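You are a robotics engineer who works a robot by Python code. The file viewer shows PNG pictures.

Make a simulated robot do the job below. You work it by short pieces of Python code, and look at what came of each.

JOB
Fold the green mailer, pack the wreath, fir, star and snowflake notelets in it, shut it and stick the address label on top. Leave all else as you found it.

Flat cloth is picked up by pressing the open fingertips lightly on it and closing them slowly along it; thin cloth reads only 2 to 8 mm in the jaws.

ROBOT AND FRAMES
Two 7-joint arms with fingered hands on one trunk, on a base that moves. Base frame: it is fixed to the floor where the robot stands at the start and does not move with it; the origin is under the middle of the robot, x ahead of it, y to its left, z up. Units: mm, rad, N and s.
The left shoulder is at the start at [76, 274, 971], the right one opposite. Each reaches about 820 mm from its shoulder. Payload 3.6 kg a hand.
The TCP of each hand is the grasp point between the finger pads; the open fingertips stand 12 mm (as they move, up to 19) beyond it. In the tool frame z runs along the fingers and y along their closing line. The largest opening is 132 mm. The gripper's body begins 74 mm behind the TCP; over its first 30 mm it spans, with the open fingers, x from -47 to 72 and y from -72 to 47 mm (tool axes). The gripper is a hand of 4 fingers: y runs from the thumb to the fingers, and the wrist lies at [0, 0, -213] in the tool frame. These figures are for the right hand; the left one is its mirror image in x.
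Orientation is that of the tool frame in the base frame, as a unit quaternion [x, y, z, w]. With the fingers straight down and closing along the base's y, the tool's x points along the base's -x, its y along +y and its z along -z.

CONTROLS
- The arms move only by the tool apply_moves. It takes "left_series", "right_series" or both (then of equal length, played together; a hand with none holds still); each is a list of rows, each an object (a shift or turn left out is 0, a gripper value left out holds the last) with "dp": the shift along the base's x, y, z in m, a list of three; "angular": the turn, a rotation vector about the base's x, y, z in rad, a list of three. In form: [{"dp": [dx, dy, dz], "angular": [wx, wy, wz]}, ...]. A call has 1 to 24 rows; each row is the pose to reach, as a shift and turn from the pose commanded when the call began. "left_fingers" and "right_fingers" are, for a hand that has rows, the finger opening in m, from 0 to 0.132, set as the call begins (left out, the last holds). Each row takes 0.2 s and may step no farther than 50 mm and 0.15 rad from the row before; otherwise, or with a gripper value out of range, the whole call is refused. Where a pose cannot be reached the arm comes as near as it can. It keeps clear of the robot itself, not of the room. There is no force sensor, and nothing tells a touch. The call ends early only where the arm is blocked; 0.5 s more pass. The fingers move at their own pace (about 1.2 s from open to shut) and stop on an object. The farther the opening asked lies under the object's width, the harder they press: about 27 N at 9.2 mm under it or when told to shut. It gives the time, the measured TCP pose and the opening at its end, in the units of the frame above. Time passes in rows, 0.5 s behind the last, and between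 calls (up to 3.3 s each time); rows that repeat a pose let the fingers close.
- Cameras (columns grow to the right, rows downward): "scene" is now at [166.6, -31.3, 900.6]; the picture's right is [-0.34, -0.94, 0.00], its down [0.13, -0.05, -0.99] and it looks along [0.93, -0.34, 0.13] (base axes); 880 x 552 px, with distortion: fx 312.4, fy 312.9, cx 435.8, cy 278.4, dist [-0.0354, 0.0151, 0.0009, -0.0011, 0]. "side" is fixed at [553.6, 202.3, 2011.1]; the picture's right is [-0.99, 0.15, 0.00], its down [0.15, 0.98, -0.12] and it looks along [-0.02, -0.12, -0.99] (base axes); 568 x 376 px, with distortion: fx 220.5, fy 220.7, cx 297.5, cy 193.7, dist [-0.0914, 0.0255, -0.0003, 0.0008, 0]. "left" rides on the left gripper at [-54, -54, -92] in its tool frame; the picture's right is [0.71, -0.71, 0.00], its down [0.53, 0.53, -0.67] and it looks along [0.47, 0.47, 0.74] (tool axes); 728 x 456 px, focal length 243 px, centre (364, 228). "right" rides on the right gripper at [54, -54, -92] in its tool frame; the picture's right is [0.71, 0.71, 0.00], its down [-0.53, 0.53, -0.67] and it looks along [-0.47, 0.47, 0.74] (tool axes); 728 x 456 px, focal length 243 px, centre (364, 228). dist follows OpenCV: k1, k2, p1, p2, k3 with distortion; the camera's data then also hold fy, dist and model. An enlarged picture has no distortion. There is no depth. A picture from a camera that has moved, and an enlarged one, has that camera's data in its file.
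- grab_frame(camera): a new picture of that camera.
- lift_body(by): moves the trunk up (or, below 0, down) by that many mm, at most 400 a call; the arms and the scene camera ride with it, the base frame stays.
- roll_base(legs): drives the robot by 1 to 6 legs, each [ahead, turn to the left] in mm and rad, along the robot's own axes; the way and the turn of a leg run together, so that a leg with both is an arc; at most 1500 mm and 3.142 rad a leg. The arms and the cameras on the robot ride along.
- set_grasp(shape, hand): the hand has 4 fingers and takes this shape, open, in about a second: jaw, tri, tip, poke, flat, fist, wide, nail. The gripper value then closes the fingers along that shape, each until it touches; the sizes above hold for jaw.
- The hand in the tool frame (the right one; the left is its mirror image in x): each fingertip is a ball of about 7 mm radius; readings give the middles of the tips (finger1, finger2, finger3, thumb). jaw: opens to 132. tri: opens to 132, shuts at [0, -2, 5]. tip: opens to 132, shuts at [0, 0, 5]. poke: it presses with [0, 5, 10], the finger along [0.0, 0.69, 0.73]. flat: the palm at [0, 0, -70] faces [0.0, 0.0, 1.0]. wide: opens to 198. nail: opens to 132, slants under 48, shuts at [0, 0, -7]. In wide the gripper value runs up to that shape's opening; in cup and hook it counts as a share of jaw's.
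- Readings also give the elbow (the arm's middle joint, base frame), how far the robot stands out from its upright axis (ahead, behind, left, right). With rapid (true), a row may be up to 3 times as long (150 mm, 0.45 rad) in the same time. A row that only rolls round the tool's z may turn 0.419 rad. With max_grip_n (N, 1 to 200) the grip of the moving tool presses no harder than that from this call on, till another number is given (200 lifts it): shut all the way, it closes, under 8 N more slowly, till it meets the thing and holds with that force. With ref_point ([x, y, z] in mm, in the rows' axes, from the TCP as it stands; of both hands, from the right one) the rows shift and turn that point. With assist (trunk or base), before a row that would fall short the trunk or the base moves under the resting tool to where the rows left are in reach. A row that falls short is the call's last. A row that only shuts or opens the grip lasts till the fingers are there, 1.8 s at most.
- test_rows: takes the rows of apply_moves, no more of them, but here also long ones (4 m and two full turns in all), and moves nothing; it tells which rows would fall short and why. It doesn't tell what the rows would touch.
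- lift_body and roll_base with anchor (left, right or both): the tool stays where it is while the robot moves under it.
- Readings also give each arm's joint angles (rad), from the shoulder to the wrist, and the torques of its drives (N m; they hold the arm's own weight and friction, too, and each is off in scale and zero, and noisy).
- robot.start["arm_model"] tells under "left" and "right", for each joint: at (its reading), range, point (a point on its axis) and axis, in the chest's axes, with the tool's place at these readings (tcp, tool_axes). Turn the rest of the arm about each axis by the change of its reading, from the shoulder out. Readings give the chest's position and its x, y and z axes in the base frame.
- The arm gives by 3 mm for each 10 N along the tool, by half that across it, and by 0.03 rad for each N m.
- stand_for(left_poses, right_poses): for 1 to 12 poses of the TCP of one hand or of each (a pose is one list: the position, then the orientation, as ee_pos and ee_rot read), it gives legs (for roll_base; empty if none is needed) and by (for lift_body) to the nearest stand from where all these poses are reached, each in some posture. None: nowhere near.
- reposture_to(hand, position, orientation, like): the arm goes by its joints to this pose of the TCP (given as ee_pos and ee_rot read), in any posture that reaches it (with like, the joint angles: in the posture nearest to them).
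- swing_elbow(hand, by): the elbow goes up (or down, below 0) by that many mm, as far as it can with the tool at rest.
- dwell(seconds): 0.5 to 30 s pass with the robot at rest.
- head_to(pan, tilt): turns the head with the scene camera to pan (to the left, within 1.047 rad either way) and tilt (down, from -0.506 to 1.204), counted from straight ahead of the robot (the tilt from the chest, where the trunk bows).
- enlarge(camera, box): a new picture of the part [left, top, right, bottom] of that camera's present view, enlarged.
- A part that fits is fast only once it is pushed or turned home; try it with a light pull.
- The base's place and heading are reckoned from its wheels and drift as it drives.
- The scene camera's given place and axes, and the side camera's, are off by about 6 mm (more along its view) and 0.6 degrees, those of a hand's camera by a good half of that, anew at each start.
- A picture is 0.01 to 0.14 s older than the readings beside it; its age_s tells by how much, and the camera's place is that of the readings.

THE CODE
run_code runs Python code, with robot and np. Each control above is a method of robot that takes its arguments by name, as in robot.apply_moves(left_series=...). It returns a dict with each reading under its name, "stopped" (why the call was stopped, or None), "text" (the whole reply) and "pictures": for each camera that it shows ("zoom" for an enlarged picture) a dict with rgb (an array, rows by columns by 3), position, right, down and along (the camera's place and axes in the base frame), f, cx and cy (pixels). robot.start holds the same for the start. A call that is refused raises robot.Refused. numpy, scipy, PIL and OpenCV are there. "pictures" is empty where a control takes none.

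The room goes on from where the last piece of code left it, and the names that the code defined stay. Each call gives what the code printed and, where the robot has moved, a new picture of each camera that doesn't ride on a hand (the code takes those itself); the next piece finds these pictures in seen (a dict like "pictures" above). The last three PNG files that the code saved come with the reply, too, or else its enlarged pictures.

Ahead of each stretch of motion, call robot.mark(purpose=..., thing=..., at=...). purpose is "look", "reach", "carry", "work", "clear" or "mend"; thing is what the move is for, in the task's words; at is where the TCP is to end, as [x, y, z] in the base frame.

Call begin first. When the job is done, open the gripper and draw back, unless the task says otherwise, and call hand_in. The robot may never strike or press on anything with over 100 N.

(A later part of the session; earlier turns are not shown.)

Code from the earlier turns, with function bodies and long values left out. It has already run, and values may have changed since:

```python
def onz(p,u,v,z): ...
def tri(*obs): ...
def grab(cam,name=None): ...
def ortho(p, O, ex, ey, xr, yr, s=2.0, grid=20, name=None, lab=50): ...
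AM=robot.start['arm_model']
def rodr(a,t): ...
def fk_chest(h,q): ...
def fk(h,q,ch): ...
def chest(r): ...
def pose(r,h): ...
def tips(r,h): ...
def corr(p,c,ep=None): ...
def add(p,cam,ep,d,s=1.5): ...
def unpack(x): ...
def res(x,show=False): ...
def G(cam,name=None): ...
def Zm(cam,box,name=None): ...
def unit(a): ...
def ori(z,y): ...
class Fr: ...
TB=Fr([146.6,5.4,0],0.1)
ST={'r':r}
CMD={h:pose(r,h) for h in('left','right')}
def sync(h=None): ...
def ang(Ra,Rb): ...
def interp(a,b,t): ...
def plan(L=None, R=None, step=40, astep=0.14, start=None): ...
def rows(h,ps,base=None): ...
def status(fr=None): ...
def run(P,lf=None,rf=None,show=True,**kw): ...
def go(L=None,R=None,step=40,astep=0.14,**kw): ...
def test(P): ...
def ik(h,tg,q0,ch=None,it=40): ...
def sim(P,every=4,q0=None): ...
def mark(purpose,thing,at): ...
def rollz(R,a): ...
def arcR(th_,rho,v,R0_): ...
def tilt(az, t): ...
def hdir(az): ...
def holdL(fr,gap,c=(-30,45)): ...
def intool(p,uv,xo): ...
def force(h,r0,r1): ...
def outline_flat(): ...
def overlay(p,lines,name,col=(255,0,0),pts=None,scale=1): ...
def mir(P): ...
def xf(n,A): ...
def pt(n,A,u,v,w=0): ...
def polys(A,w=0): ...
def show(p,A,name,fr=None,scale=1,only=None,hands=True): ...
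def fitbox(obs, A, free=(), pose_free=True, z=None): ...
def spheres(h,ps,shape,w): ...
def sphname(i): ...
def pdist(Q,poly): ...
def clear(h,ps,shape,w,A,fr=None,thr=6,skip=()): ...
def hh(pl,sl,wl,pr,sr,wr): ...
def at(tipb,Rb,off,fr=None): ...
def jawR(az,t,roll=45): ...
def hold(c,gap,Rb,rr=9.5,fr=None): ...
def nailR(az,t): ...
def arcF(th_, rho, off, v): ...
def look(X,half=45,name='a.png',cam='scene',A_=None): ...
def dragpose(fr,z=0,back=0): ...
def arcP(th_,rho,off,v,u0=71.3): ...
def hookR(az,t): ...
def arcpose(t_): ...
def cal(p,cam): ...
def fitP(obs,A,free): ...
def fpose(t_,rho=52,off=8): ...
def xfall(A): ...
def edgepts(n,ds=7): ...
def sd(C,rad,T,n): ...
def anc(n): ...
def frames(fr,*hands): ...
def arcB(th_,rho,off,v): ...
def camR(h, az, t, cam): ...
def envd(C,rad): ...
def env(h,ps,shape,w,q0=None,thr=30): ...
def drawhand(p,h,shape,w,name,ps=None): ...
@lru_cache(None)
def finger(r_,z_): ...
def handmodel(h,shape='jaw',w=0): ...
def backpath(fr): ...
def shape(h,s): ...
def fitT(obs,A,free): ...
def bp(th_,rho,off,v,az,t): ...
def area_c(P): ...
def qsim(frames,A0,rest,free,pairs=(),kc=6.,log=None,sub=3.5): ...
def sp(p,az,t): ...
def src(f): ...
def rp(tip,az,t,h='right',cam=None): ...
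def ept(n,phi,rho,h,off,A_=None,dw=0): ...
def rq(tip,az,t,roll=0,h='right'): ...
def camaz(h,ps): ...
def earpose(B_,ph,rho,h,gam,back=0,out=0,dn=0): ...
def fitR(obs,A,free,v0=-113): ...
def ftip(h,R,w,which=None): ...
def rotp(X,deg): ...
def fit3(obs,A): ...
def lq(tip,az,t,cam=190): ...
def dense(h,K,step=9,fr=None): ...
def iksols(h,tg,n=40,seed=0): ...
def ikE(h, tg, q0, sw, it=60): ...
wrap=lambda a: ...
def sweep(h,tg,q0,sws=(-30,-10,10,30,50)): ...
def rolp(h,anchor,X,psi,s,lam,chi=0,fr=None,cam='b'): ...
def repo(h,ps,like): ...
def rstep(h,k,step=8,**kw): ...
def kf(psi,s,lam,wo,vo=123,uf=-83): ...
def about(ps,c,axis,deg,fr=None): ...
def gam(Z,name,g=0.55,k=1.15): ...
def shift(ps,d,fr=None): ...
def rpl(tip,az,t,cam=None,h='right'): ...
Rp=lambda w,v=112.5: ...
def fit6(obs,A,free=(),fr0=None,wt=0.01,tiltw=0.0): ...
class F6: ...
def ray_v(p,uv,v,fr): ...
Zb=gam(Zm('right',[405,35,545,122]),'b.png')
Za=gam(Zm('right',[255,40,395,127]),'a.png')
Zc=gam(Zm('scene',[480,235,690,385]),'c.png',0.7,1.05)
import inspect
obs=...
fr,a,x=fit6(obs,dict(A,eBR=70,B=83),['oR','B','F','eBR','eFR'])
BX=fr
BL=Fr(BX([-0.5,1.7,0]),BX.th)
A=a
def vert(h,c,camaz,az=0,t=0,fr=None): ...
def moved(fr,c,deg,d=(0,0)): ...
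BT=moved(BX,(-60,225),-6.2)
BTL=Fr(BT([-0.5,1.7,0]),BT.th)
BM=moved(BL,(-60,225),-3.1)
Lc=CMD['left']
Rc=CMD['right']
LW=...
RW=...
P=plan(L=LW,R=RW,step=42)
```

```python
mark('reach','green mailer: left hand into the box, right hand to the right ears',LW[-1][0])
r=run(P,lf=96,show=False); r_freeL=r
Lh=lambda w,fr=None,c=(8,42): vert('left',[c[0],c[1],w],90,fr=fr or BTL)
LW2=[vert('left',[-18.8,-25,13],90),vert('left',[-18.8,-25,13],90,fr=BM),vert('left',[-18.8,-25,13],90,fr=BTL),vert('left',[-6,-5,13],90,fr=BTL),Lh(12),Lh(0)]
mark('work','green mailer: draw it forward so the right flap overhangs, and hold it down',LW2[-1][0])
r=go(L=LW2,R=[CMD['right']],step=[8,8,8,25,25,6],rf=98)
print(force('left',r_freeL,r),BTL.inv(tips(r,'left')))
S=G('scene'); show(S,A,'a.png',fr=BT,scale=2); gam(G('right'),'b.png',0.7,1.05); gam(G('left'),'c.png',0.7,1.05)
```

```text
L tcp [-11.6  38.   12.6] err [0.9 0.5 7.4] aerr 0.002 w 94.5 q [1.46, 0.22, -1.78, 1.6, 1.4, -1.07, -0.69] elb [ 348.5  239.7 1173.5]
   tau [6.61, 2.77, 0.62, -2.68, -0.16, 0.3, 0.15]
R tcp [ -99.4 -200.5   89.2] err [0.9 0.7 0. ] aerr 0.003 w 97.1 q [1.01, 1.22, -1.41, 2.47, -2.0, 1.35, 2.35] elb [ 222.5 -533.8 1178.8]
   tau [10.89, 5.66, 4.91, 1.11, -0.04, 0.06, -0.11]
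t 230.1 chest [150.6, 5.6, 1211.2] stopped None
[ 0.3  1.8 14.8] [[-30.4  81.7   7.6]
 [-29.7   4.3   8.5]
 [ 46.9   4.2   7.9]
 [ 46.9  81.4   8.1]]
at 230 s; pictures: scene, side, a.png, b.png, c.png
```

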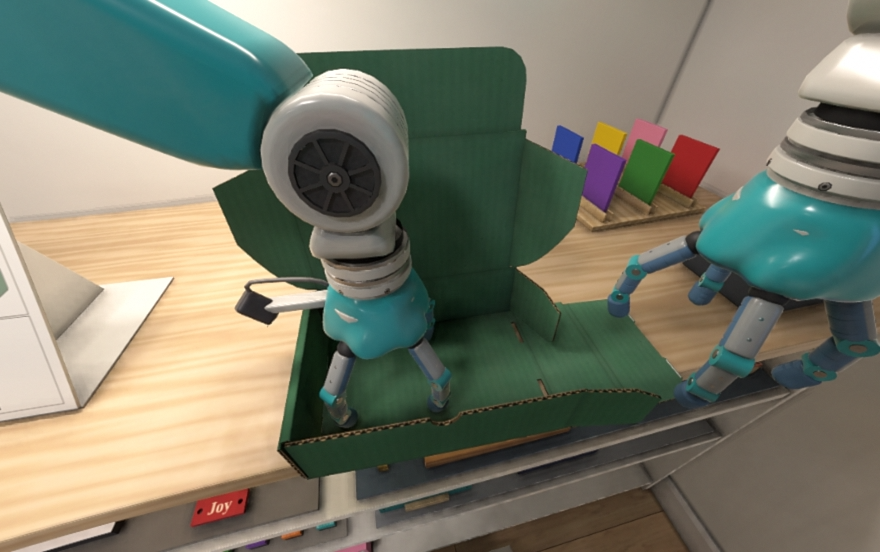

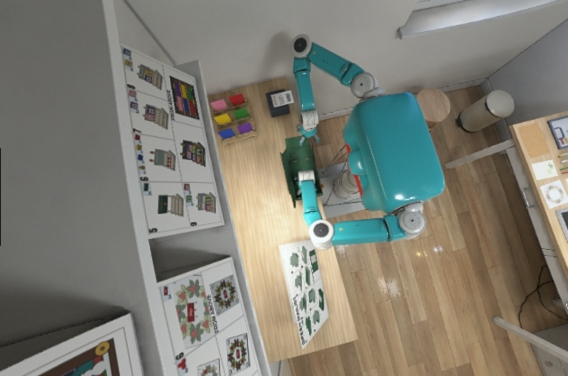

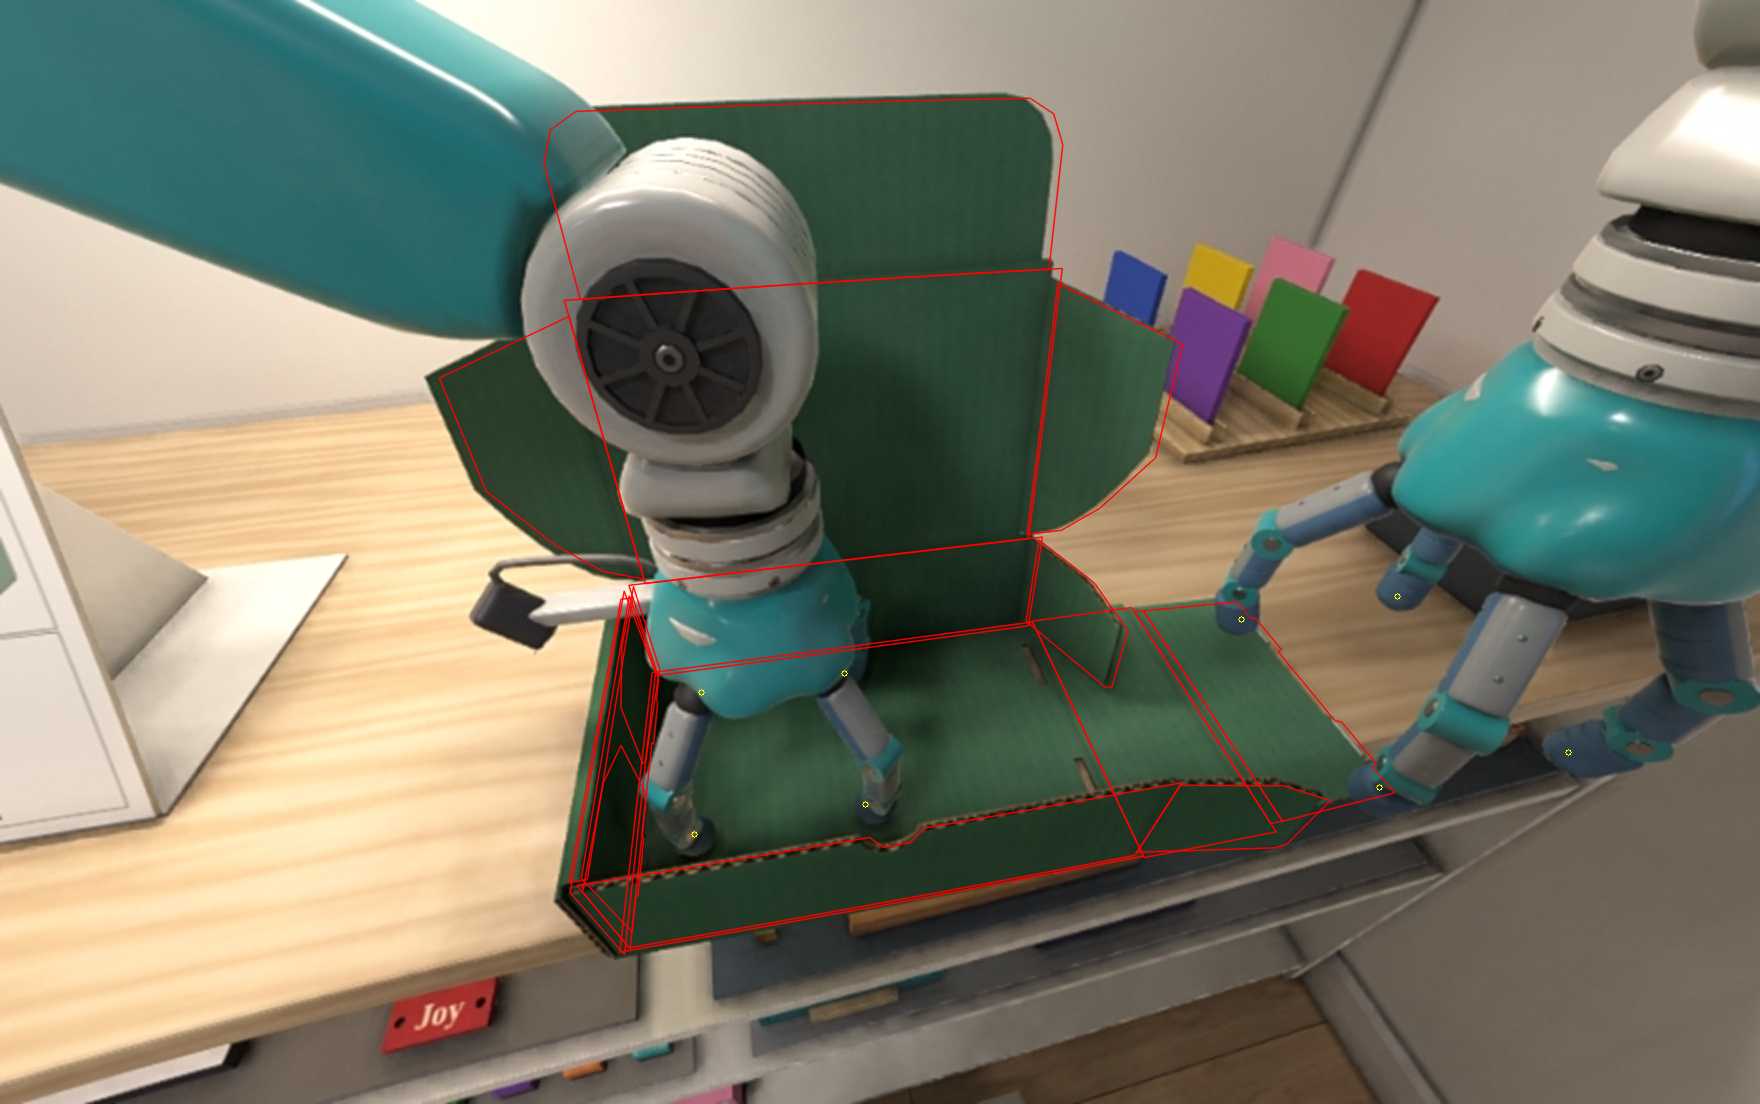

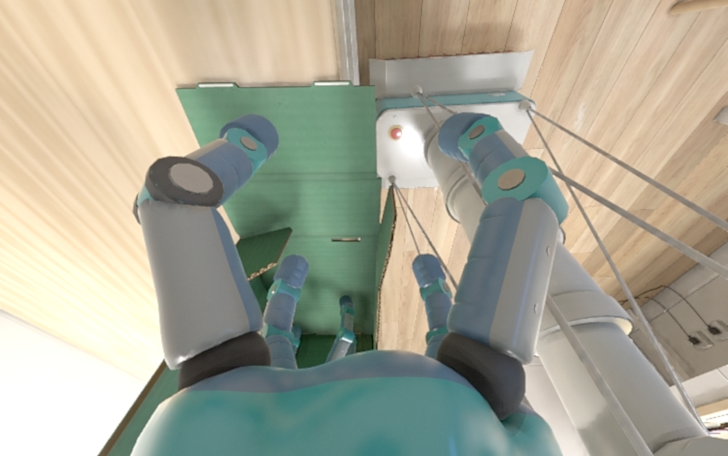

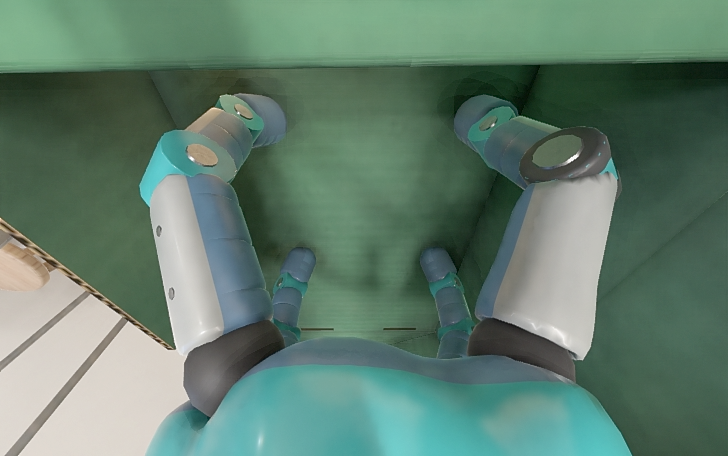

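```python
Za=gam(Zm('right',[165,70,425,260]),'a.png',0.8,1); Zc=gam(Zm('scene',[490,255,700,425]),'c.png',0.7,1.05); Zd=gam(Zm('scene',[265,400,465,500]),'b.png',0.6,1.05)
```

```text
at 230 s; pictures: a.png, c.png, b.png
```

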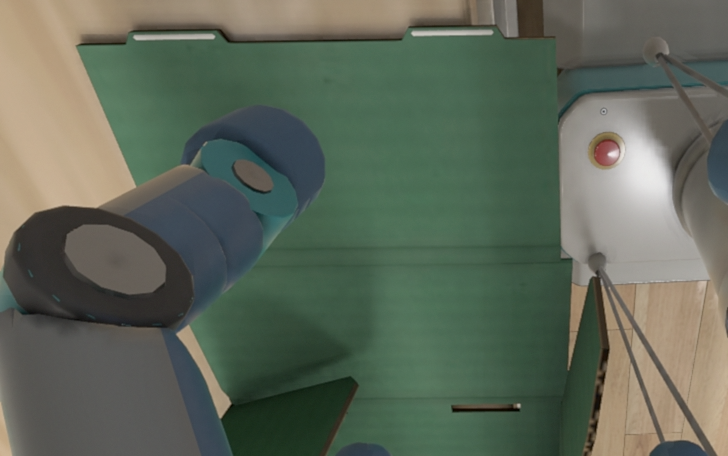

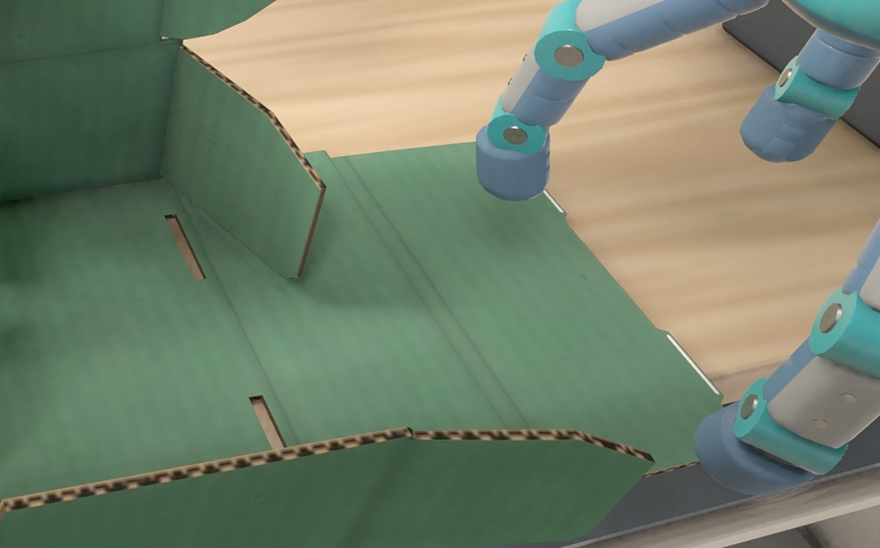

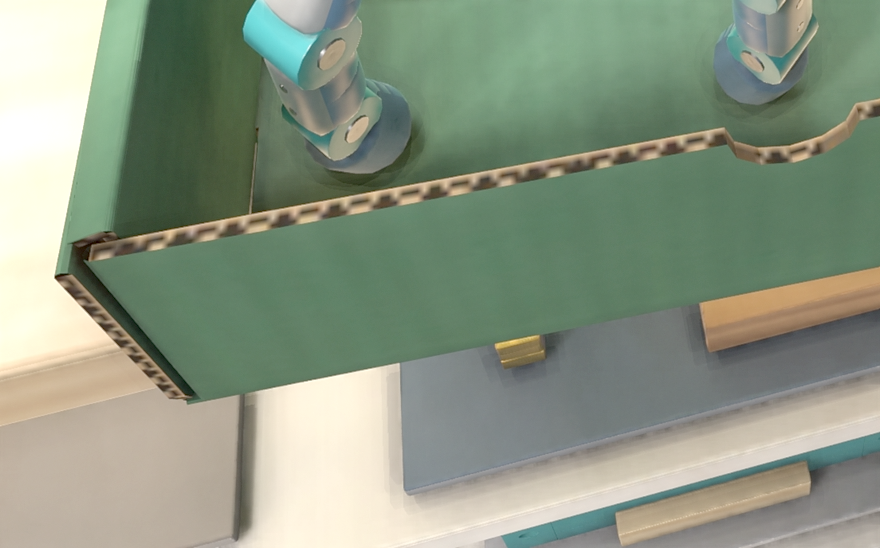

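```python
obs=[(Za,(78,45),'iR',(65,-247.4,0)),(Za,(556,39),'iR',(-65,-247.4,0)),(Za,(573,259),'oR',(-72,-178.7,0)),(Za,(452,413),'base',(-22.6,-104.2,0)),(Za,(520,412),'base',(-53,-104.2,0)),
 (Zc,(164,217),'base',(53,-104.2,0)),(Zc,(195,280),'base',(22.6,-104.2,0)),(Zc,(248,398),'base',(-22.6,-104.2,0)),(Zc,(326,152),'oR',(72,-178.7,0)),
 (Zc,(180,43),'B',(136.3,-110,0)),(Zc,(409,427),'F',(-136,-110,0)),(Zc,(319,187),'eBR',(117.9,-176.7,0)),(Zc,(581,431),'eFR',(-131.2,-151.6,0)),(Zd,(88,246),'F',(-136,110,0))]
BX=BT
fr,a,x=fit6(obs,A,['oR','B','F','eBR','eFR'],fr0=BT)
fr2,a2,x2=fit6(obs[:5],A,[],fr0=BT,tiltw=3)
BX=fr; BL=Fr(BX([-0.5,1.7,0]),BX.th); A=a; A['oR']=0
print(TB.inv(BX.O),np.degrees(BX.th-TB.th),[round(BX.inv(TB([277,TB.inv(BX([-70,v,0]))[1],800]))[0],1) for v in(-215,0,110)])
print('table edge seen',[np.round(BX.inv(onz(Za,*uv,799.8)),1) for uv in[(466,3),(471,22)]])
print(BX.inv(tips(ST['r'],'right')))
```

```text
shift [-0.5  3.6  0.9] rot [-0.1  1.   0.8] {'oR': 0.6, 'B': 84.0, 'F': 89.8, 'eBR': 68.7, 'eFR': -9.8} res [-0.6 -1.1 -0.  -0.9 -0.1  0.7  0.4 -0.8  1.2 -0.3 -0.6 -0.3 -0.5  0.6  0.2 -0.4 -0.  -0.   0.2 -0.4  0.2 -0.7  0.1  0.1 -0.8  0.5 -1.7  0.1]
shift [0.7 4.7 0.1] rot [-0.2 -0.   0.6] {} res [ 0.3 -0.1 -0.2  0.1 -0.6  0.7 -0.1 -0.7  0.6 -0.5]
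[331.2 -52.6 802.8] -2.002204752657411 [np.float64(-46.7), np.float64(-54.2), np.float64(-58.1)]
table edge seen [array([ -41. , -254.2,   -3. ]), array([ -42. , -249.7,   -3. ])]
[[ -95.2 -243.1   83.9]
 [ -94.3 -165.9   84. ]
 [ -15.6 -166.1   84.3]
 [ -16.6 -244.6   84.6]]
at 230 s; pictures: none, as the robot has not moved
```

```python
vr=lambda c: vert('right',c,-90,fr=BX)
RW=[vr([-60,-204,62]),vr([-60,-204,24]),vr([-56,-204,13]),vr([-12,-199,12]),vr([0,-184,12]),vr([1,-160,12])]
Lhold=shift(CMD['left'],[0,0,-3.5])
P=plan(L=[Lhold],R=RW,step=[24,24,12,11,11,12])
print([clear('right',p_,'jaw',98,A,thr=3) for p_ in P['right'][:5]]); env('right',P['right'],'jaw',98)
mark('work','green mailer: fold the two right ears in',RW[-1][0])
r=run(P)
S=G('scene'); gam(G('right'),'b.png',0.7,1.05); gam(Zm('scene',[470,235,750,445]),'a.png',0.7,1.05)
```

```text
[[], [], [], [], ['eFR:f211 -3']]
right ik err 0.2 joint margins [1.99, 1.34, 1.06, 0.08, 0.67, 0.68, 0.67] {'table': '8@8 f311'}
L tcp [ 9.5 40.3 12.4] err [ 0.9  0.3 10.7] aerr 0.005 w 95.4 q [1.46, 0.22, -1.78, 1.59, 1.4, -1.07, -0.7] elb [ 349.7  238.8 1170. ]
   tau [4.64, 2.04, -0.82, -3.22, -0.45, 0.65, 0.22]
R tcp [   1.  -161.    18.4] err [-0.  -1.   1.2] aerr 0.002 w 96.5 q [0.98, 0.94, -1.47, 2.11, -2.07, 1.29, 2.26] elb [ 264.2 -481.3 1128.4]
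   tau [13.87, 3.52, 6.31, 2.0, -0.07, -0.12, -0.05]
t 233.4 chest [150.8, 4.5, 1212.5] stopped None
at 233 s; pictures: scene, side, b.png, a.png
```

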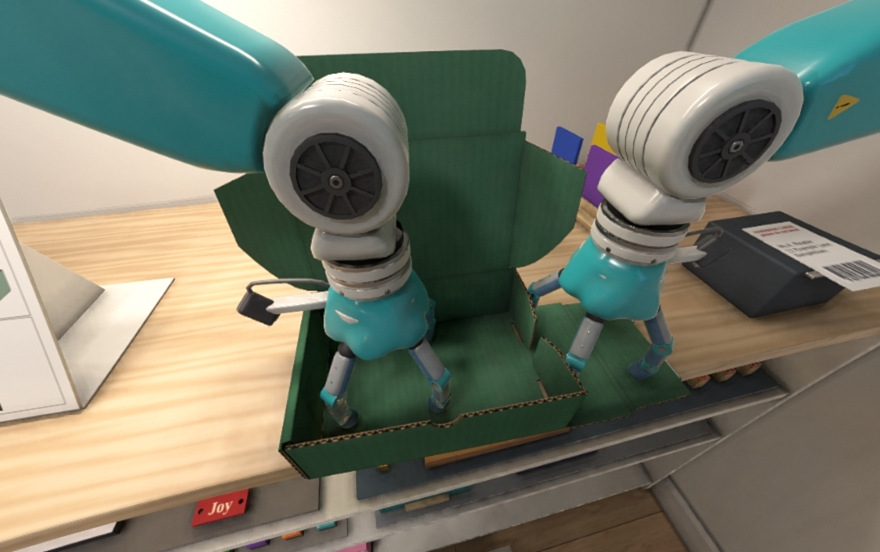

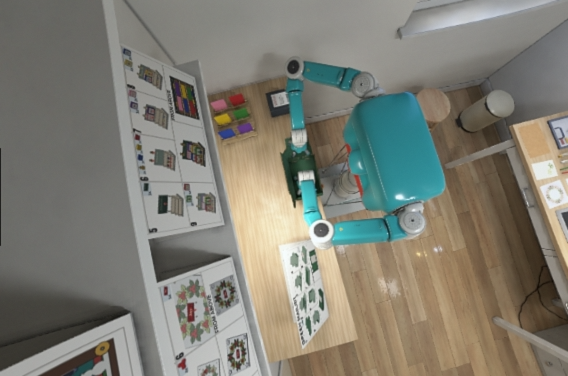

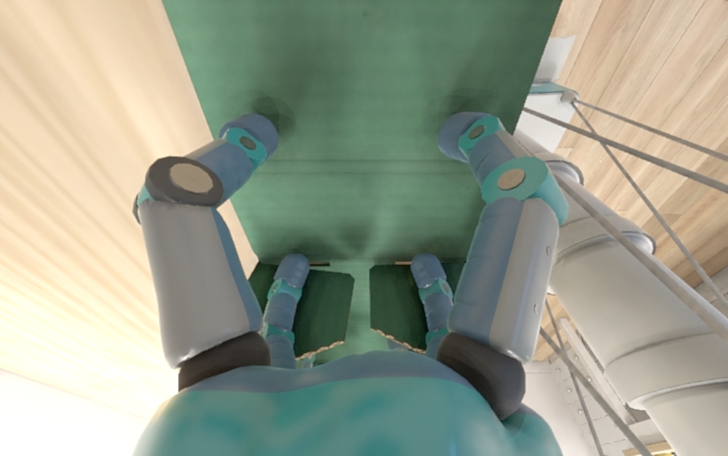

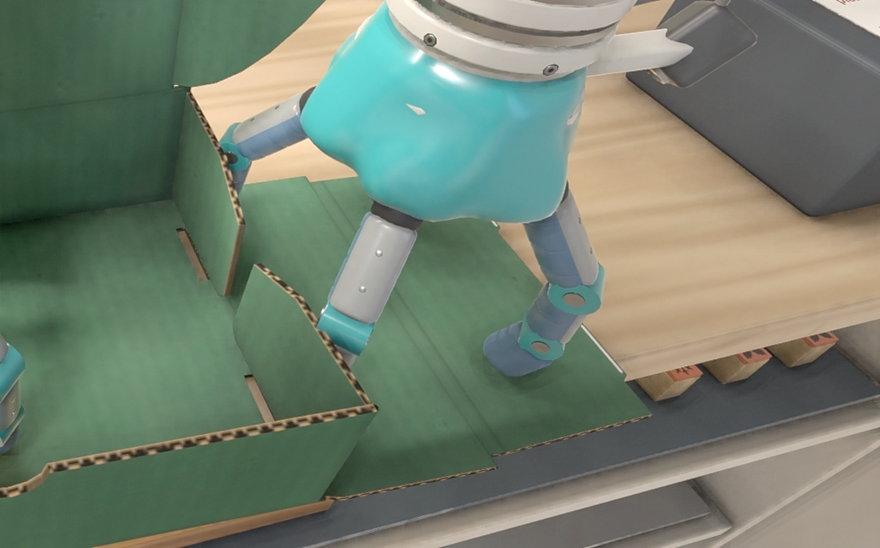

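```python
r=go(R=[vr([1,-107,12])],step=11)
Za=gam(Zm('scene',[440,255,680,435]),'a.png',0.6,1.05); Rr=gam(G('right'),'b.png',0.7,1.05); Ll=gam(Zm('left',[230,230,500,400]),'c.png',0.6,1.05)
```

```text
L tcp [ 9.4 40.3 12.5] err [ 0.8  0.3 10.8] aerr 0.003 w 95.3 q [1.46, 0.22, -1.79, 1.59, 1.4, -1.07, -0.7] elb [ 348.7  237.6 1173.4]
   tau [4.43, 2.12, -0.76, -3.43, -0.45, 0.72, 0.2]
R tcp [   0.6 -106.8   17.1] err [-0.4  0.2 -0.1] aerr 0.002 w 97.3 q [1.01, 0.77, -1.45, 2.04, -2.08, 1.36, 2.34] elb [ 290.4 -435.9 1106.9]
   tau [14.03, 3.39, 5.96, 1.63, -0.09, -0.05, -0.1]
t 234.9 chest [150.8, 4.5, 1212.4] stopped None
at 235 s; pictures: scene, side, a.png, b.png, c.png
```

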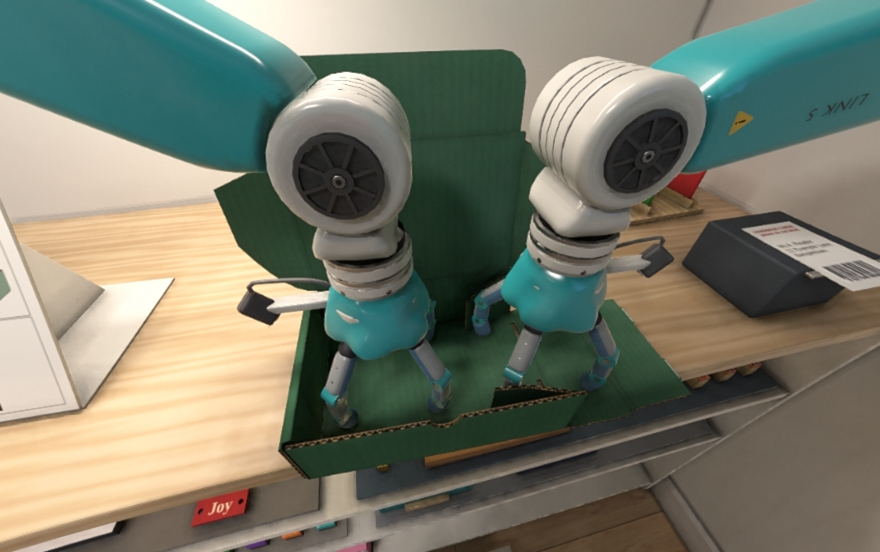

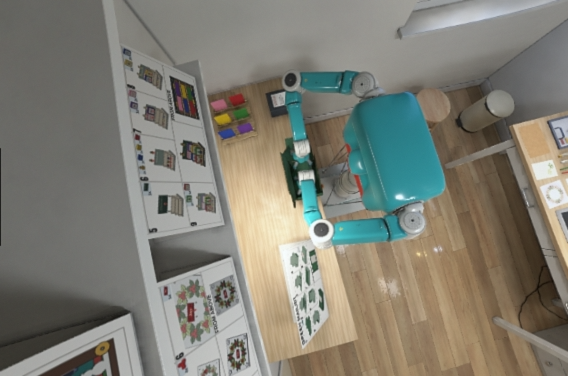

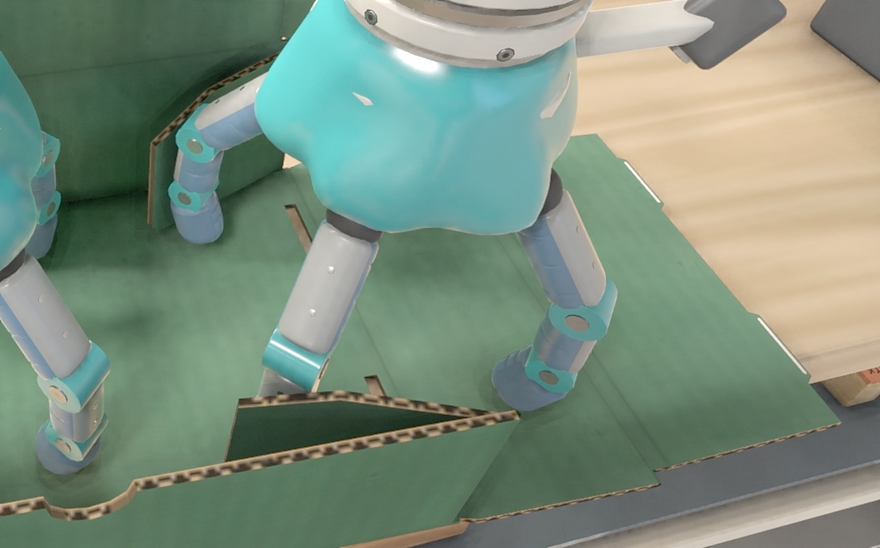

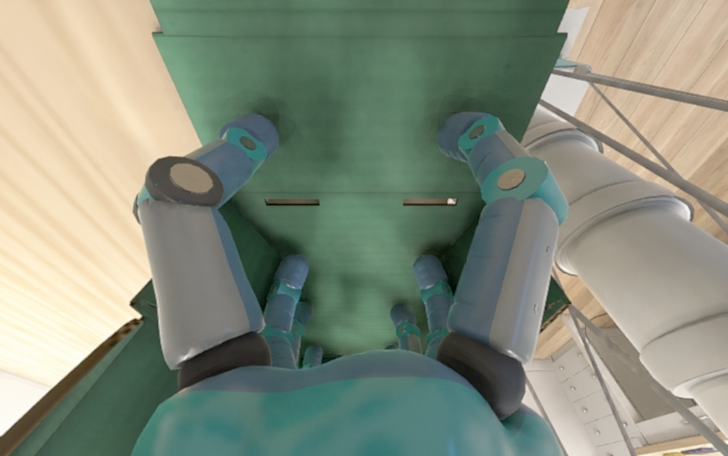

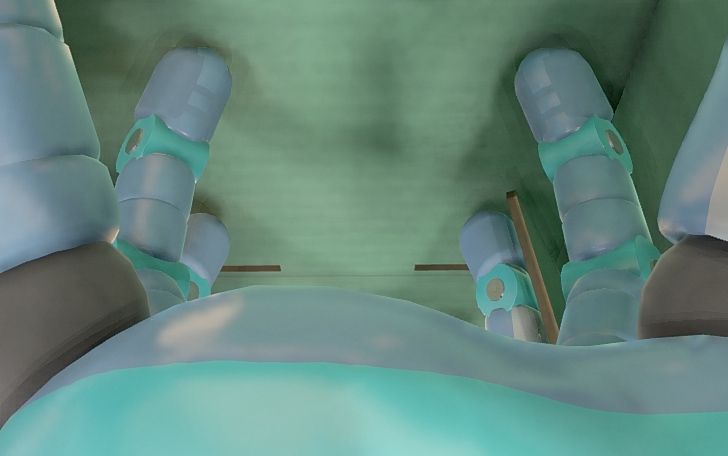

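```python
obs=[(Za,(152,144),'eBR',(117.9,-176.7,-1.5)),(Za,(149,222),'eBR',(78,-176.7,-1.5)),(Za,(238,402),'eFR',(-117.9,-176.7,-1.5)),(Za,(340,396),'eFR',(-131.2,-151.6,-1.5)),(Za,(518,414),'F',(-136,-110,-1.5)),(Ll,(511,192),'eBR',(78,-176.7,-1.5)),(Za,(285,207),'base',(53,-104.2,0)),(Za,(364,378),'base',(-22.6,-104.2,0)),(Za,(596,134),'iR',(65,-247.4,0)),(Za,(841,423),'iR',(-65,-247.4,0))]
fr,a=fitbox(obs,dict(A,eBR=150,eFR=155),['eBR','eFR','F'])
for k in [(1,-107),(1,-100),(2,-98),(3,-97)]:
    ps=plan(R=[vr([k[0],k[1],12])],step=5,start={'right':vr([1,-160,12])})['right']
    out=qsim(frames(BX,('right',ps,'jaw',97)),dict(A,eBR=92,eFR=92),dict(eFR=24,eBR=69),['eFR','eBR']); print(k,{n:round(out[0][n],1) for n in('eFR','eBR')})
```

```text
res [-0.1 -0.1 -0.2  1.   0.7  0.4  1.  -0.6 -0.7  0.   0.8  1.5 -0.7 -0.3 -0.4  0.2  0.2  0.9 -0.4  0.1] shift [ 0.2 -0.1  0. ] dth -0.08 deg {'eBR': 158.5, 'eFR': 158.2, 'F': 90.5}
Traceback (most recent call last):
  File "code202", line 5, in <module>
    out=qsim(frames(BX,('right',ps,'jaw',97)),dict(A,eBR=92,eFR=92),dict(eFR=24,eBR=69),['eFR','eBR']); print(k,{n:round(out[0][n],1) for n in('eFR','eBR')})
                                                                                                                         ~~~~~~^^^
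TypeError: list indices must be integers or slices, not str
at 235 s; pictures: none, as the robot has not moved
```

```python
BR=Fr(BX([0.5,1.2,0]),BX.th); A.update(eBR=90,eFR=90,F=90,oR=0,sR=0,iR=0)
KR=[('IB',(-100,232,-12),118,76,0,45),('IB',(-80,220,-24),118,76,0,45),('IB',(-57,213,-24),118,76,0,45),('IB',(-57,212,10),118,76,0,45),('IB',(-57,209,46),118,76,0,45),('IB',(-55,199,64),118,76,0,45),('IB',(-51,183,84),116,76,0,38),('IB',(-42,164,94),113,76,0,26),('IB',(-35,144,98),111,76,0,13),
 ('OB',(-32,150,31),111,76,0,0),('OB',(-31,135,38),113,76,0,0),('OB',(-31,122.5,43),120,76,0,0),('OB',(-30,121,41),131,76,0,0),('OB',(-29,122,37),145,76,0,0),
 ('OB',(-33,123,35),150,66,0,0),('OB',(-38,123,33),158,57,0,0),('OB',(-42,123,31),166,50,0,0),('OB',(-45,123,29),172,43,0,0),('OB',(-48,124,27),176,36,0,0),('OB',(-54,122,27),176,26,0,0)]
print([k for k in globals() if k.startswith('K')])
ps,ws,ix=dense('right',KR,fr=BR); print(len(ps))
out,rest=qsim(frames(BX,('right',ps,'jaw',ws)),A,dict(oR=0,sR=0,iR=0,eBR=90,eFR=90,dR=41),['oR','sR','iR','eBR','eFR','dR'],pairs=[('oR','eBR'),('oR','eFR')] if False else (),log=None)
for i in range(len(ps)):
    if i==len(ps)-1 or ix[i]!=ix[i+1]: print(ix[i],{k:round(out[i][k]) for k in('oR','sR','iR','eBR','eFR','dR')},hh(pose(ST['r'],'left'),'jaw',95,ps[i],'jaw',ws[i]),clear('right',ps[i],'jaw',ws[i],out[i],thr=3,skip=('table',)))
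pre=rolp('right',*KR[0],fr=BR)[0]
q,e,pts=ik('right',pre,[0.1,1.0,-1.5,2.1,-1.3,-0.7,-0.6],it=100); print(np.round(q,2).tolist(),e,TB.inv(pts[3]),TB.inv(pts[5])); qpre=q
env('right',ps,'jaw',ws,q0=q,thr=45)
print(np.array(AM['right']['range']).tolist())
```

```text
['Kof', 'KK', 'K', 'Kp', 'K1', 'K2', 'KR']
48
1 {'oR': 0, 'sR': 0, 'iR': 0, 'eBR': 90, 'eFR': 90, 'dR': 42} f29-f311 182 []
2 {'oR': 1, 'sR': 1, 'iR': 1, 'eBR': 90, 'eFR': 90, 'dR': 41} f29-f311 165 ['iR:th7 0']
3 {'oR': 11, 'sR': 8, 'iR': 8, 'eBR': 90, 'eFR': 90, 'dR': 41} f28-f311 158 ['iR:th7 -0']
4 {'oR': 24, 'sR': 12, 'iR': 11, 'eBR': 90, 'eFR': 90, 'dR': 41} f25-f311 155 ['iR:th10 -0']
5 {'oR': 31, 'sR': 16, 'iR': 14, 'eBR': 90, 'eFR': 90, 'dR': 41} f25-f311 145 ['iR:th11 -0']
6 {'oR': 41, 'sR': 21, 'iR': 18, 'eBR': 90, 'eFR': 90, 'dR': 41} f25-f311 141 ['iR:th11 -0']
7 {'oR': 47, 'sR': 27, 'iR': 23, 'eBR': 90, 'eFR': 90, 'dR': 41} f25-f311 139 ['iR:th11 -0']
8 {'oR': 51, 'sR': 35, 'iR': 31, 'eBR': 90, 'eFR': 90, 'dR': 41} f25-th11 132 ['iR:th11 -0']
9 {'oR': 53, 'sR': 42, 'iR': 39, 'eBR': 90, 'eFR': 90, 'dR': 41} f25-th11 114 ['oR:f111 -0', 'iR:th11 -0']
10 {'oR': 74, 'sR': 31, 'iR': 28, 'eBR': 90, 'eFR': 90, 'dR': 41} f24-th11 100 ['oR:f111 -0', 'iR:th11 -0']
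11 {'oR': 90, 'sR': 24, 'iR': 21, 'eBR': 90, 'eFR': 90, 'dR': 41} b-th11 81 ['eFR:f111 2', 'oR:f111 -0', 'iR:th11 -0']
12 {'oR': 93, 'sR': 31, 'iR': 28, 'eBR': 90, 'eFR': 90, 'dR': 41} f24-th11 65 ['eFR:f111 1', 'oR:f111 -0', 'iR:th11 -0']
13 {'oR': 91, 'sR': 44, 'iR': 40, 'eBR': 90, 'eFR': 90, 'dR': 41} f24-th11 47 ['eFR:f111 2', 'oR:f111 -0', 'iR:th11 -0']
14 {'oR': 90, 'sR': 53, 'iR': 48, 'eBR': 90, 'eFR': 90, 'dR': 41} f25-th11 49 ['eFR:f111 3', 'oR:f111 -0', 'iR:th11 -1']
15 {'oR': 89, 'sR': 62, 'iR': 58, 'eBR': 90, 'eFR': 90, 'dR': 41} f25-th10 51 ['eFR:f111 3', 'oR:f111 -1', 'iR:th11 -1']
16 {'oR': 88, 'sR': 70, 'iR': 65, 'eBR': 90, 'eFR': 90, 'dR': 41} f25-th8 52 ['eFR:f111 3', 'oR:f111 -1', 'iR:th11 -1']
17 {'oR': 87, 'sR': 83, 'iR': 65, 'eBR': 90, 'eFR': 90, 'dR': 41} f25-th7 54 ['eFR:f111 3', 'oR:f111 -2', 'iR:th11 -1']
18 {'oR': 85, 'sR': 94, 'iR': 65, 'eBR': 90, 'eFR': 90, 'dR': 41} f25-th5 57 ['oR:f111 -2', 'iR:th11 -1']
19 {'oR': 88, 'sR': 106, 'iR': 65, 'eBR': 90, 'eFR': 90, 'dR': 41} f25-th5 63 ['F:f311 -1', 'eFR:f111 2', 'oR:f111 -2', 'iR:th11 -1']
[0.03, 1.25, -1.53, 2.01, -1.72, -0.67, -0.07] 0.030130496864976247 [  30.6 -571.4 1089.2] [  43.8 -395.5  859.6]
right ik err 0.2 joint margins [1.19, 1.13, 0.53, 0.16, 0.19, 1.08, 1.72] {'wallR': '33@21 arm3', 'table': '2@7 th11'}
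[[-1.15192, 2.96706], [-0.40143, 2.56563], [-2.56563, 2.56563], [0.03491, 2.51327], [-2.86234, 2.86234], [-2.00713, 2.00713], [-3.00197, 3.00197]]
at 235 s; pictures: none, as the robot has not moved
```

```python
KR[1]=('IB',(-80,220,-27),118,76,0,45); KR[2]=('IB',(-57,213,-27),118,76,0,45)
def jpath(h,q0,q1,w,A_,n=10):
    ch=chest(ST['r'])
    for t in np.linspace(0,1,n+1):
        q=np.array(q0)*(1-t)+np.array(q1)*t; p,R,pts,ax=fk(h,q,ch); C,rad=spheres(h,(p,R),'jaw',w)
        C=np.vstack([C,np.linspace(pts[5],pts[3],5)[1:]]); rad=np.r_[rad,48,48,55,66]
        d={k:round(v.min()) for k,v in envd(C,rad).items() if v.min()<40}
        print('%.1f'%t,np.round(BX.inv(p)),d,clear(h,(p,R),'jaw',w,A_,thr=15,skip=('table',)))
for ex in [vr([-35,-205,60]),vert('right',[-70,-215,50],-80,az=-120,t=15,fr=BX)]:
    q0,e,_=ik('right',ex,ST['r']['right_joint angles']); print(np.round(q0,2).tolist(),e)
    for sw in (qpre,):
        jpath('right',q0,sw,94,A)
q2,e,pts=ik('right',pre,[0.15,1.0,-1.5,2.0,-1.5,-0.6,-0.3],it=100); print(np.round(q2,2).tolist(),e)
sweep('right',pre,qpre,sws=(-60,-40,-20,0,20))
```

```text
[0.98, 1.16, -1.43, 2.35, -2.03, 1.31, 2.27] 0.0039799465909762044
0.0 [ -35. -205.   65.] {} []
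0.1 [ -61. -183.   39.] {'table': 21} []
0.2 [ -83. -162.   21.] {'table': -4} ['F:f311 7', 'eFR:f310 -4', 'oR:th11 -3', 'sR:th11 -7', 'iR:th11 -6']
0.3 [-100. -145.    7.] {'table': -8} ['F:f37 -8', 'eFR:f36 -8', 'oR:th8 -8', 'sR:th7 0', 'iR:th7 5']
0.4 [-111. -132.   -2.] {'table': -4} ['F:f35 6', 'eFR:f35 7', 'oR:th7 -8', 'sR:th5 7', 'iR:cam 7']
0.5 [-118. -127.  -10.] {'table': 2} ['oR:th6 -8', 'sR:th4 7', 'iR:cam -8']
0.6 [-122. -128.  -16.] {'table': 7} ['oR:th6 -8', 'sR:th4 2', 'iR:cam -2']
0.7 [-124. -139.  -23.] {'table': 11} ['oR:th6 -8', 'sR:th6 -3', 'iR:th5 -1']
0.8 [-127. -158.  -30.] {'table': 18} ['oR:th8 -1', 'sR:th8 1', 'iR:th8 1']
0.9 [-132. -185.  -37.] {'table': 29} ['iR:th9 11']
1.0 [-142. -220.  -43.] {} []
[0.87, 1.07, -1.27, 2.04, -1.75, 1.36, 1.72] 101.27594575057124
0.0 [ -13. -204.   41.] {'table': 20} []
0.1 [ -32. -186.   14.] {'table': -8} ['oR:f311 6', 'sR:th11 15', 'iR:th10 -8']
0.2 [ -48. -170.   -8.] {'table': -8} ['base:f311 0', 'eFR:f310 1', 'oR:f311 -6', 'sR:th7 4', 'iR:th6 -7']
0.3 [ -63. -157.  -24.] {'table': -8} ['base:f310 -8', 'eFR:f39 -8', 'oR:f310 -6', 'sR:th5 -2', 'iR:th4 -9']
0.4 [ -76. -149.  -36.] {'table': -17} ['base:f310 -8', 'F:f310 -0', 'eFR:f38 -8', 'oR:f39 -2', 'sR:th3 -4', 'iR:th3 -8']
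0.5 [ -87. -146.  -44.] {'table': -17} ['base:f39 -3', 'F:f39 -4', 'eFR:f39 -3', 'oR:f39 -2', 'sR:th3 -0', 'iR:th1 -8']
0.6 [ -96. -149.  -49.] {'table': -9} ['base:f310 13', 'F:f310 12', 'eFR:f39 14', 'oR:th4 9', 'sR:th3 5', 'iR:th1 -9']
0.7 [-106. -158.  -51.] {'table': -6} ['sR:th5 11', 'iR:th3 -1']
0.8 [-116. -173.  -51.] {'table': 9} ['iR:th5 3']
0.9 [-128. -194.  -49.] {'table': 26} ['iR:th8 12']
1.0 [-142. -220.  -43.] {} []
[0.05, 1.26, -1.56, 2.01, -1.71, -0.69, -0.07] 0.0005425565933389931
   sw -60 [-0.78, 0.69, -0.3, 1.98, -1.11, 0.38, -1.1] | alt q5 2.03 q7 2.04 [-177. -456. 1037.] 
   sw -40 [-0.65, 0.95, -0.58, 1.99, -0.05, 0.2, -2.02] | alt q5 3.09 q7 1.13 [-126. -516. 1061.] 
   sw -20 [-0.39, 1.16, -0.97, 2.0, 1.09, 0.37, -3.01] | alt q5 -2.06 q7 0.13 [ -54. -557. 1079.] 
   sw 0 [0.03, 1.25, -1.53, 2.01, 1.42, 0.68, 3.07] | alt q5 -1.72 q7 -0.07 [  31. -571. 1089.] 
   sw 20 [0.47, 1.18, -2.11, 2.0, 1.59, 1.0, 3.04] | alt q5 -1.55 q7 -0.10 [ 118. -557. 1088.]
at 235 s; pictures: none, as the robot has not moved
```

```python
def jmin(h,q0,q1,w,A_,n=14):
    ch=chest(ST['r']); m=1e9; who=None
    for t in np.linspace(0,1,n+1):
        q=np.array(q0)*(1-t)+np.array(q1)*t; p,R,pts,ax=fk(h,q,ch); C,rad=spheres(h,(p,R),'jaw',w)
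        C=np.vstack([C,np.linspace(pts[5],pts[3],5)[1:]]); rad=np.r_[rad,48,48,55,66]
        for k,v in envd(C,rad).items():
            if v.min()<m: m,who=v.min(),(k,round(t,2))
        for s_ in clear(h,(p,R),'jaw',w,A_,thr=80,skip=('table',)):
            if float(s_.split()[-1])<m: m,who=float(s_.split()[-1]),(s_,round(t,2))
    return round(m),who
for e0 in [(-20,-215,90),(-25,-240,110),(-30,-260,100)]:
    q0,e,_=ik('right',vr(e0),ST['r']['right_joint angles'])
    for d in [(-10,-30,20),(-20,-50,30),(-20,-40,60),(-30,-70,30)]:
        q1,e1,_=ik('right',shift(pre,d),qpre); print(e0,d,round(e,1),round(e1,1),round(q0[3],2),jmin('right',q0,q1,94,A))
```

```text
(-20, -215, 90) (-10, -30, 20) 0.0 0.0 2.35 (-8, ('table', np.float64(0.43)))
(-20, -215, 90) (-20, -50, 30) 0.0 0.1 2.35 (-8, ('table', np.float64(0.43)))
(-20, -215, 90) (-20, -40, 60) 0.0 0.0 2.35 (-5, ('oR:th11 -5', np.float64(0.5)))
(-20, -215, 90) (-30, -70, 30) 0.0 0.2 2.35 (-8, ('table', np.float64(0.36)))
(-25, -240, 110) (-10, -30, 20) 0.0 0.0 2.4 (-8, ('sR:th11 -8', np.float64(0.57)))
(-25, -240, 110) (-20, -50, 30) 0.0 0.1 2.4 (-8, ('iR:th11 -8', np.float64(0.5)))
(-25, -240, 110) (-20, -40, 60) 0.0 0.0 2.4 (7, ('sR:th11 7', np.float64(0.5)))
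(-25, -240, 110) (-30, -70, 30) 0.0 0.2 2.4 (-8, ('table', np.float64(0.57)))
(-30, -260, 100) (-10, -30, 20) 0.0 0.0 2.4 (-8, ('iR:th11 -8', np.float64(0.5)))
(-30, -260, 100) (-20, -50, 30) 0.0 0.1 2.4 (-8, ('iR:th10 -8', np.float64(0.5)))
(-30, -260, 100) (-20, -40, 60) 0.0 0.0 2.4 (5, ('iR:th11 5', np.float64(0.5)))
(-30, -260, 100) (-30, -70, 30) 0.0 0.2 2.4 (-8, ('table', np.float64(0.5)))
at 235 s; pictures: none, as the robot has not moved
```

```python
qa,_,_=ik('right',vr([-10,-200,40]),ST['r']['right_joint angles']); ch=chest(ST['r'])
for t in (0.35,0.5):
    p,R,_,_=fk('right',qa*(1-t)+qpre*t,ch)
    for c in [(-105,-240,45),(-120,-255,30),(-130,-270,20),(-135,-250,10)]:
        st=(BX(c),R); Pp=plan(R=[vr([1,-160,13]),vr([-8,-185,30]),st],step=20)['right']
        q=np.array(ST['r']['right_joint angles']); em=0; m=99
        for p_ in Pp:
            q,e,pts=ik('right',p_,q); em=max(em,e)
        cl=[s_ for p_ in Pp[4:] for s_ in clear('right',p_,'jaw',94,A,thr=4,skip=('table',))]
        print(t,c,'z',BX.R.T@R[:,2],'e',round(em,1),np.round(q,2).tolist(),cl[:3],jmin('right',q,qpre,94,A),jmin('right',q,ik('right',shift(pre,(-8,-20,0)),qpre)[0],94,A))
```

```text
0.35 (-105, -240, 45) z [-0.1  0.6 -0.8] e 0.1 [0.71, 1.57, -1.54, 2.28, -1.43, 0.52, 0.88] [] (-8, ('table', np.float64(0.36))) (-8, ('table', np.float64(0.36)))
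0.35 (-120, -255, 30) z [-0.1  0.6 -0.8] e 0.1 [0.68, 1.59, -1.59, 2.25, -1.39, 0.47, 0.78] [] (-5, ('iR:th7 -5', np.float64(0.57))) (2, ('table', np.float64(0.29)))
0.35 (-130, -270, 20) z [-0.1  0.6 -0.8] e 0.1 [0.65, 1.61, -1.61, 2.22, -1.33, 0.45, 0.66] [] (8, ('iR:th7 8', np.float64(0.57))) (11, ('table', np.float64(0.36)))
0.35 (-135, -250, 10) z [-0.1  0.6 -0.8] e 0.1 [0.67, 1.54, -1.66, 2.24, -1.5, 0.41, 0.84] ['iR:th11 0', 'iR:th11 -4', 'iR:th11 -3'] (0, ('iR:th7 -0', np.float64(0.36))) (8, ('iR:th9 8', np.float64(0.21)))
0.5 (-105, -240, 45) z [-0.   0.7 -0.7] e 0.1 [0.52, 1.6, -1.45, 2.2, -0.86, 0.39, 0.08] [] (-7, ('table', np.float64(0.29))) (-7, ('table', np.float64(0.29)))
0.5 (-120, -255, 30) z [-0.   0.7 -0.7] e 0.2 [0.43, 1.61, -1.43, 2.16, -0.78, 0.39, -0.08] [] (9, ('table', np.float64(0.21))) (9, ('table', np.float64(0.21)))
0.5 (-130, -270, 20) z [-0.   0.7 -0.7] e 0.2 [0.36, 1.61, -1.39, 2.12, -0.7, 0.42, -0.2] [] (20, ('table', np.float64(0.14))) (21, ('table', np.float64(0.14)))
0.5 (-135, -250, 10) z [-0.   0.7 -0.7] e 0.1 [0.38, 1.56, -1.44, 2.14, -0.8, 0.35, -0.1] ['iR:th11 2', 'iR:th11 -2', 'iR:th11 -5'] (11, ('iR:th10 11', np.float64(0.0))) (11, ('iR:th10 11', np.float64(0.0)))
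at 235 s; pictures: none, as the robot has not moved
```

```python
p,R,_,_=fk('right',qa*0.5+qpre*0.5,ch); st=(BX([-127,-266,23]),R)
P=plan(R=[vr([1,-160,13]),vr([-8,-185,30]),st],step=[18,25,30],astep=0.14); print(len(P['right']))
qq=env('right',P['right'],'jaw',96,thr=40); test(P)
mark('reach','green mailer: front edge of the right side flap',pre[0])
r=run(P,rf=94.3)
print(jmin('right',r['right_joint angles'],qpre,94,A))
Za=gam(Zm('scene',[440,255,720,445]),'a.png',0.6,1.05)
```

```text
12
right ik err 0.2 joint margins [1.53, 0.95, 0.92, 0.18, 0.72, 0.67, 0.69] {'wallR': '26@11 arm3', 'table': '8@0 f111'}
every row is in reach
right fingertips at the last pose, as now bent (base frame): [[361.0, -323.0, 784.0], [317.0, -279.0, 832.0], [382.0, -245.0, 861.0], [425.0, -289.0, 813.0]]
L tcp [ 9.4 40.2 12.7] err [ 0.8  0.2 11. ] aerr 0.003 w 95.8 q [1.46, 0.22, -1.79, 1.59, 1.4, -1.07, -0.7] elb [ 346.9  235.4 1173.9]
   tau [4.98, 2.13, -1.34, -2.89, -0.51, 0.64, 0.29]
R tcp [-126.6 -266.8   23.6] err [ 0.4 -0.8  0.6] aerr 0.003 w 94.3 q [0.36, 1.62, -1.38, 2.14, -0.73, 0.41, -0.16] elb [  75.  -592.  1208.6]
   tau [4.96, 9.42, 2.83, 1.18, 0.21, 0.15, -0.14]
t 238.0 chest [150.6, 4.7, 1212.6] stopped None
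(17, ('table', np.float64(0.21)))
at 238 s; pictures: scene, side, a.png
```

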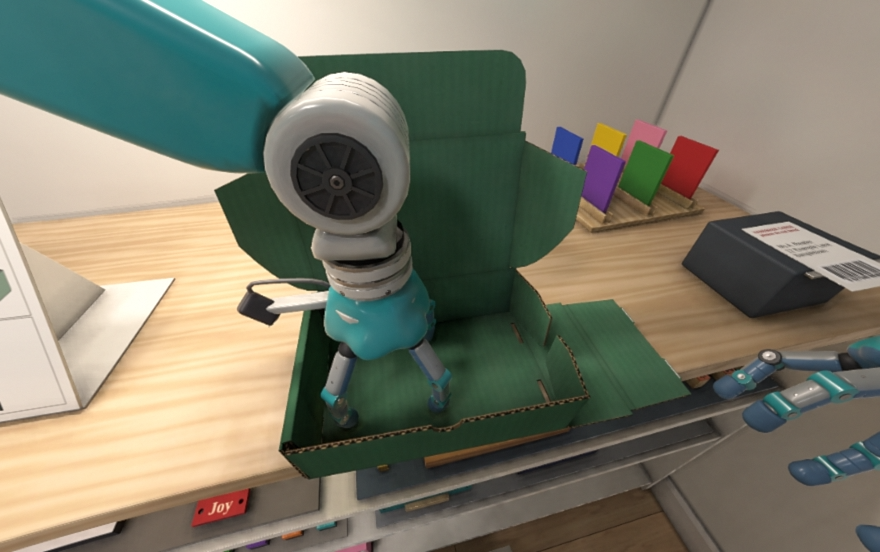

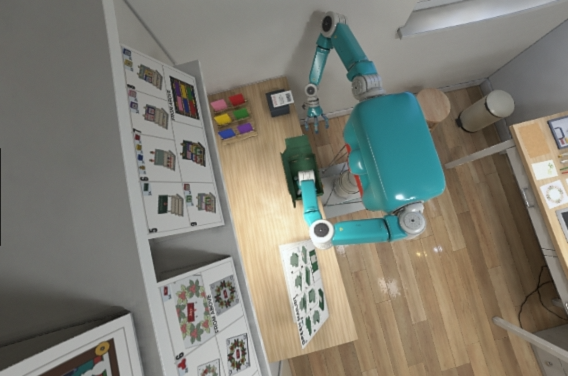

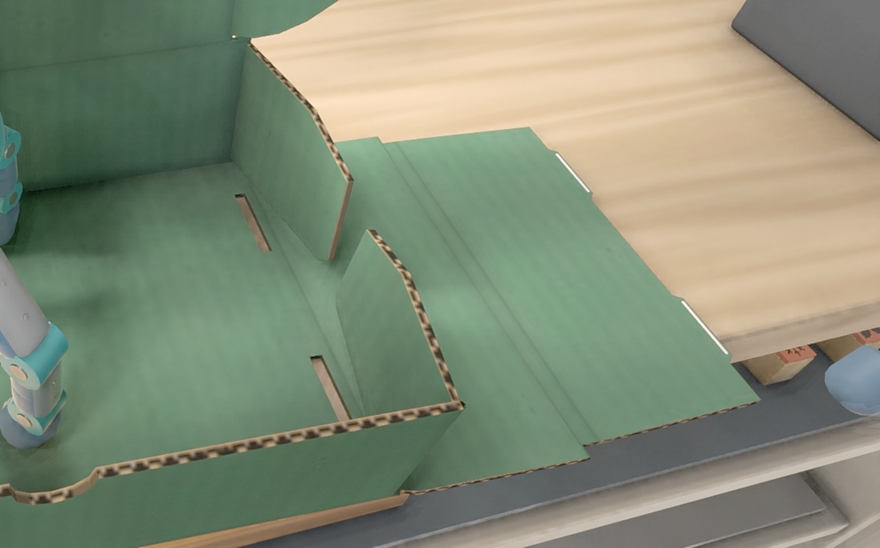

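```python
obs=[(Za,(350,181),'eBR',(117.9,-176.7,-1.5)),(Za,(332,260),'eBR',(78,-176.7,-1.5)),(Za,(371,231),'eFR',(-117.9,-176.7,-1.5)),(Za,(407,272),'eFR',(-131.2,-151.6,-1.5)),(Za,(462,405),'F',(-136,-110,-1.5)),(Za,(250,40),'B',(136.3,-110,0)),(Za,(234,196),'base',(53,-104.2,0)),(Za,(310,357),'base',(-22.6,-104.2,0)),(Za,(530,127),'iR',(65,-247.4,0)),(Za,(760,401),'iR',(-65,-247.4,0))]
fr,a=fitbox(obs,dict(A,eBR=80,eFR=80),['eBR','eFR','F','B'])
for n,X in [('eBR',(74.5,-173,-3)),('eBR',(78,-176.7,-3)),('eFR',(-74.5,-173,-3)),('eFR',(-78,-176.7,-3))]: print(n,pt(n,a,*X))
Rr=gam(G('right'),'b.png',0.7,1.05); gam(Zm('left',[230,230,500,400]),'c.png',0.6,1.05)
```

```text
res [ 0.4 -0.2 -0.5 -0.1  0.   0.4 -0.   1.5 -0.  -0.6  0.5  0.   0.  -0.6 -0.2 -0.1  0.   0.6 -0.2 -0.7] shift [ 0.8 -0.8  0. ] dth -0.09 deg {'eBR': 78.9, 'eFR': 80.0, 'F': 87.1, 'B': 83.7}
eBR [  10.5 -123.6    8.4]
eBR [   7.3 -124.3   12.3]
eFR [  -9.8 -122.4    4.8]
eFR [  -6.3 -123.1    8.5]
at 238 s; pictures: b.png, c.png
```

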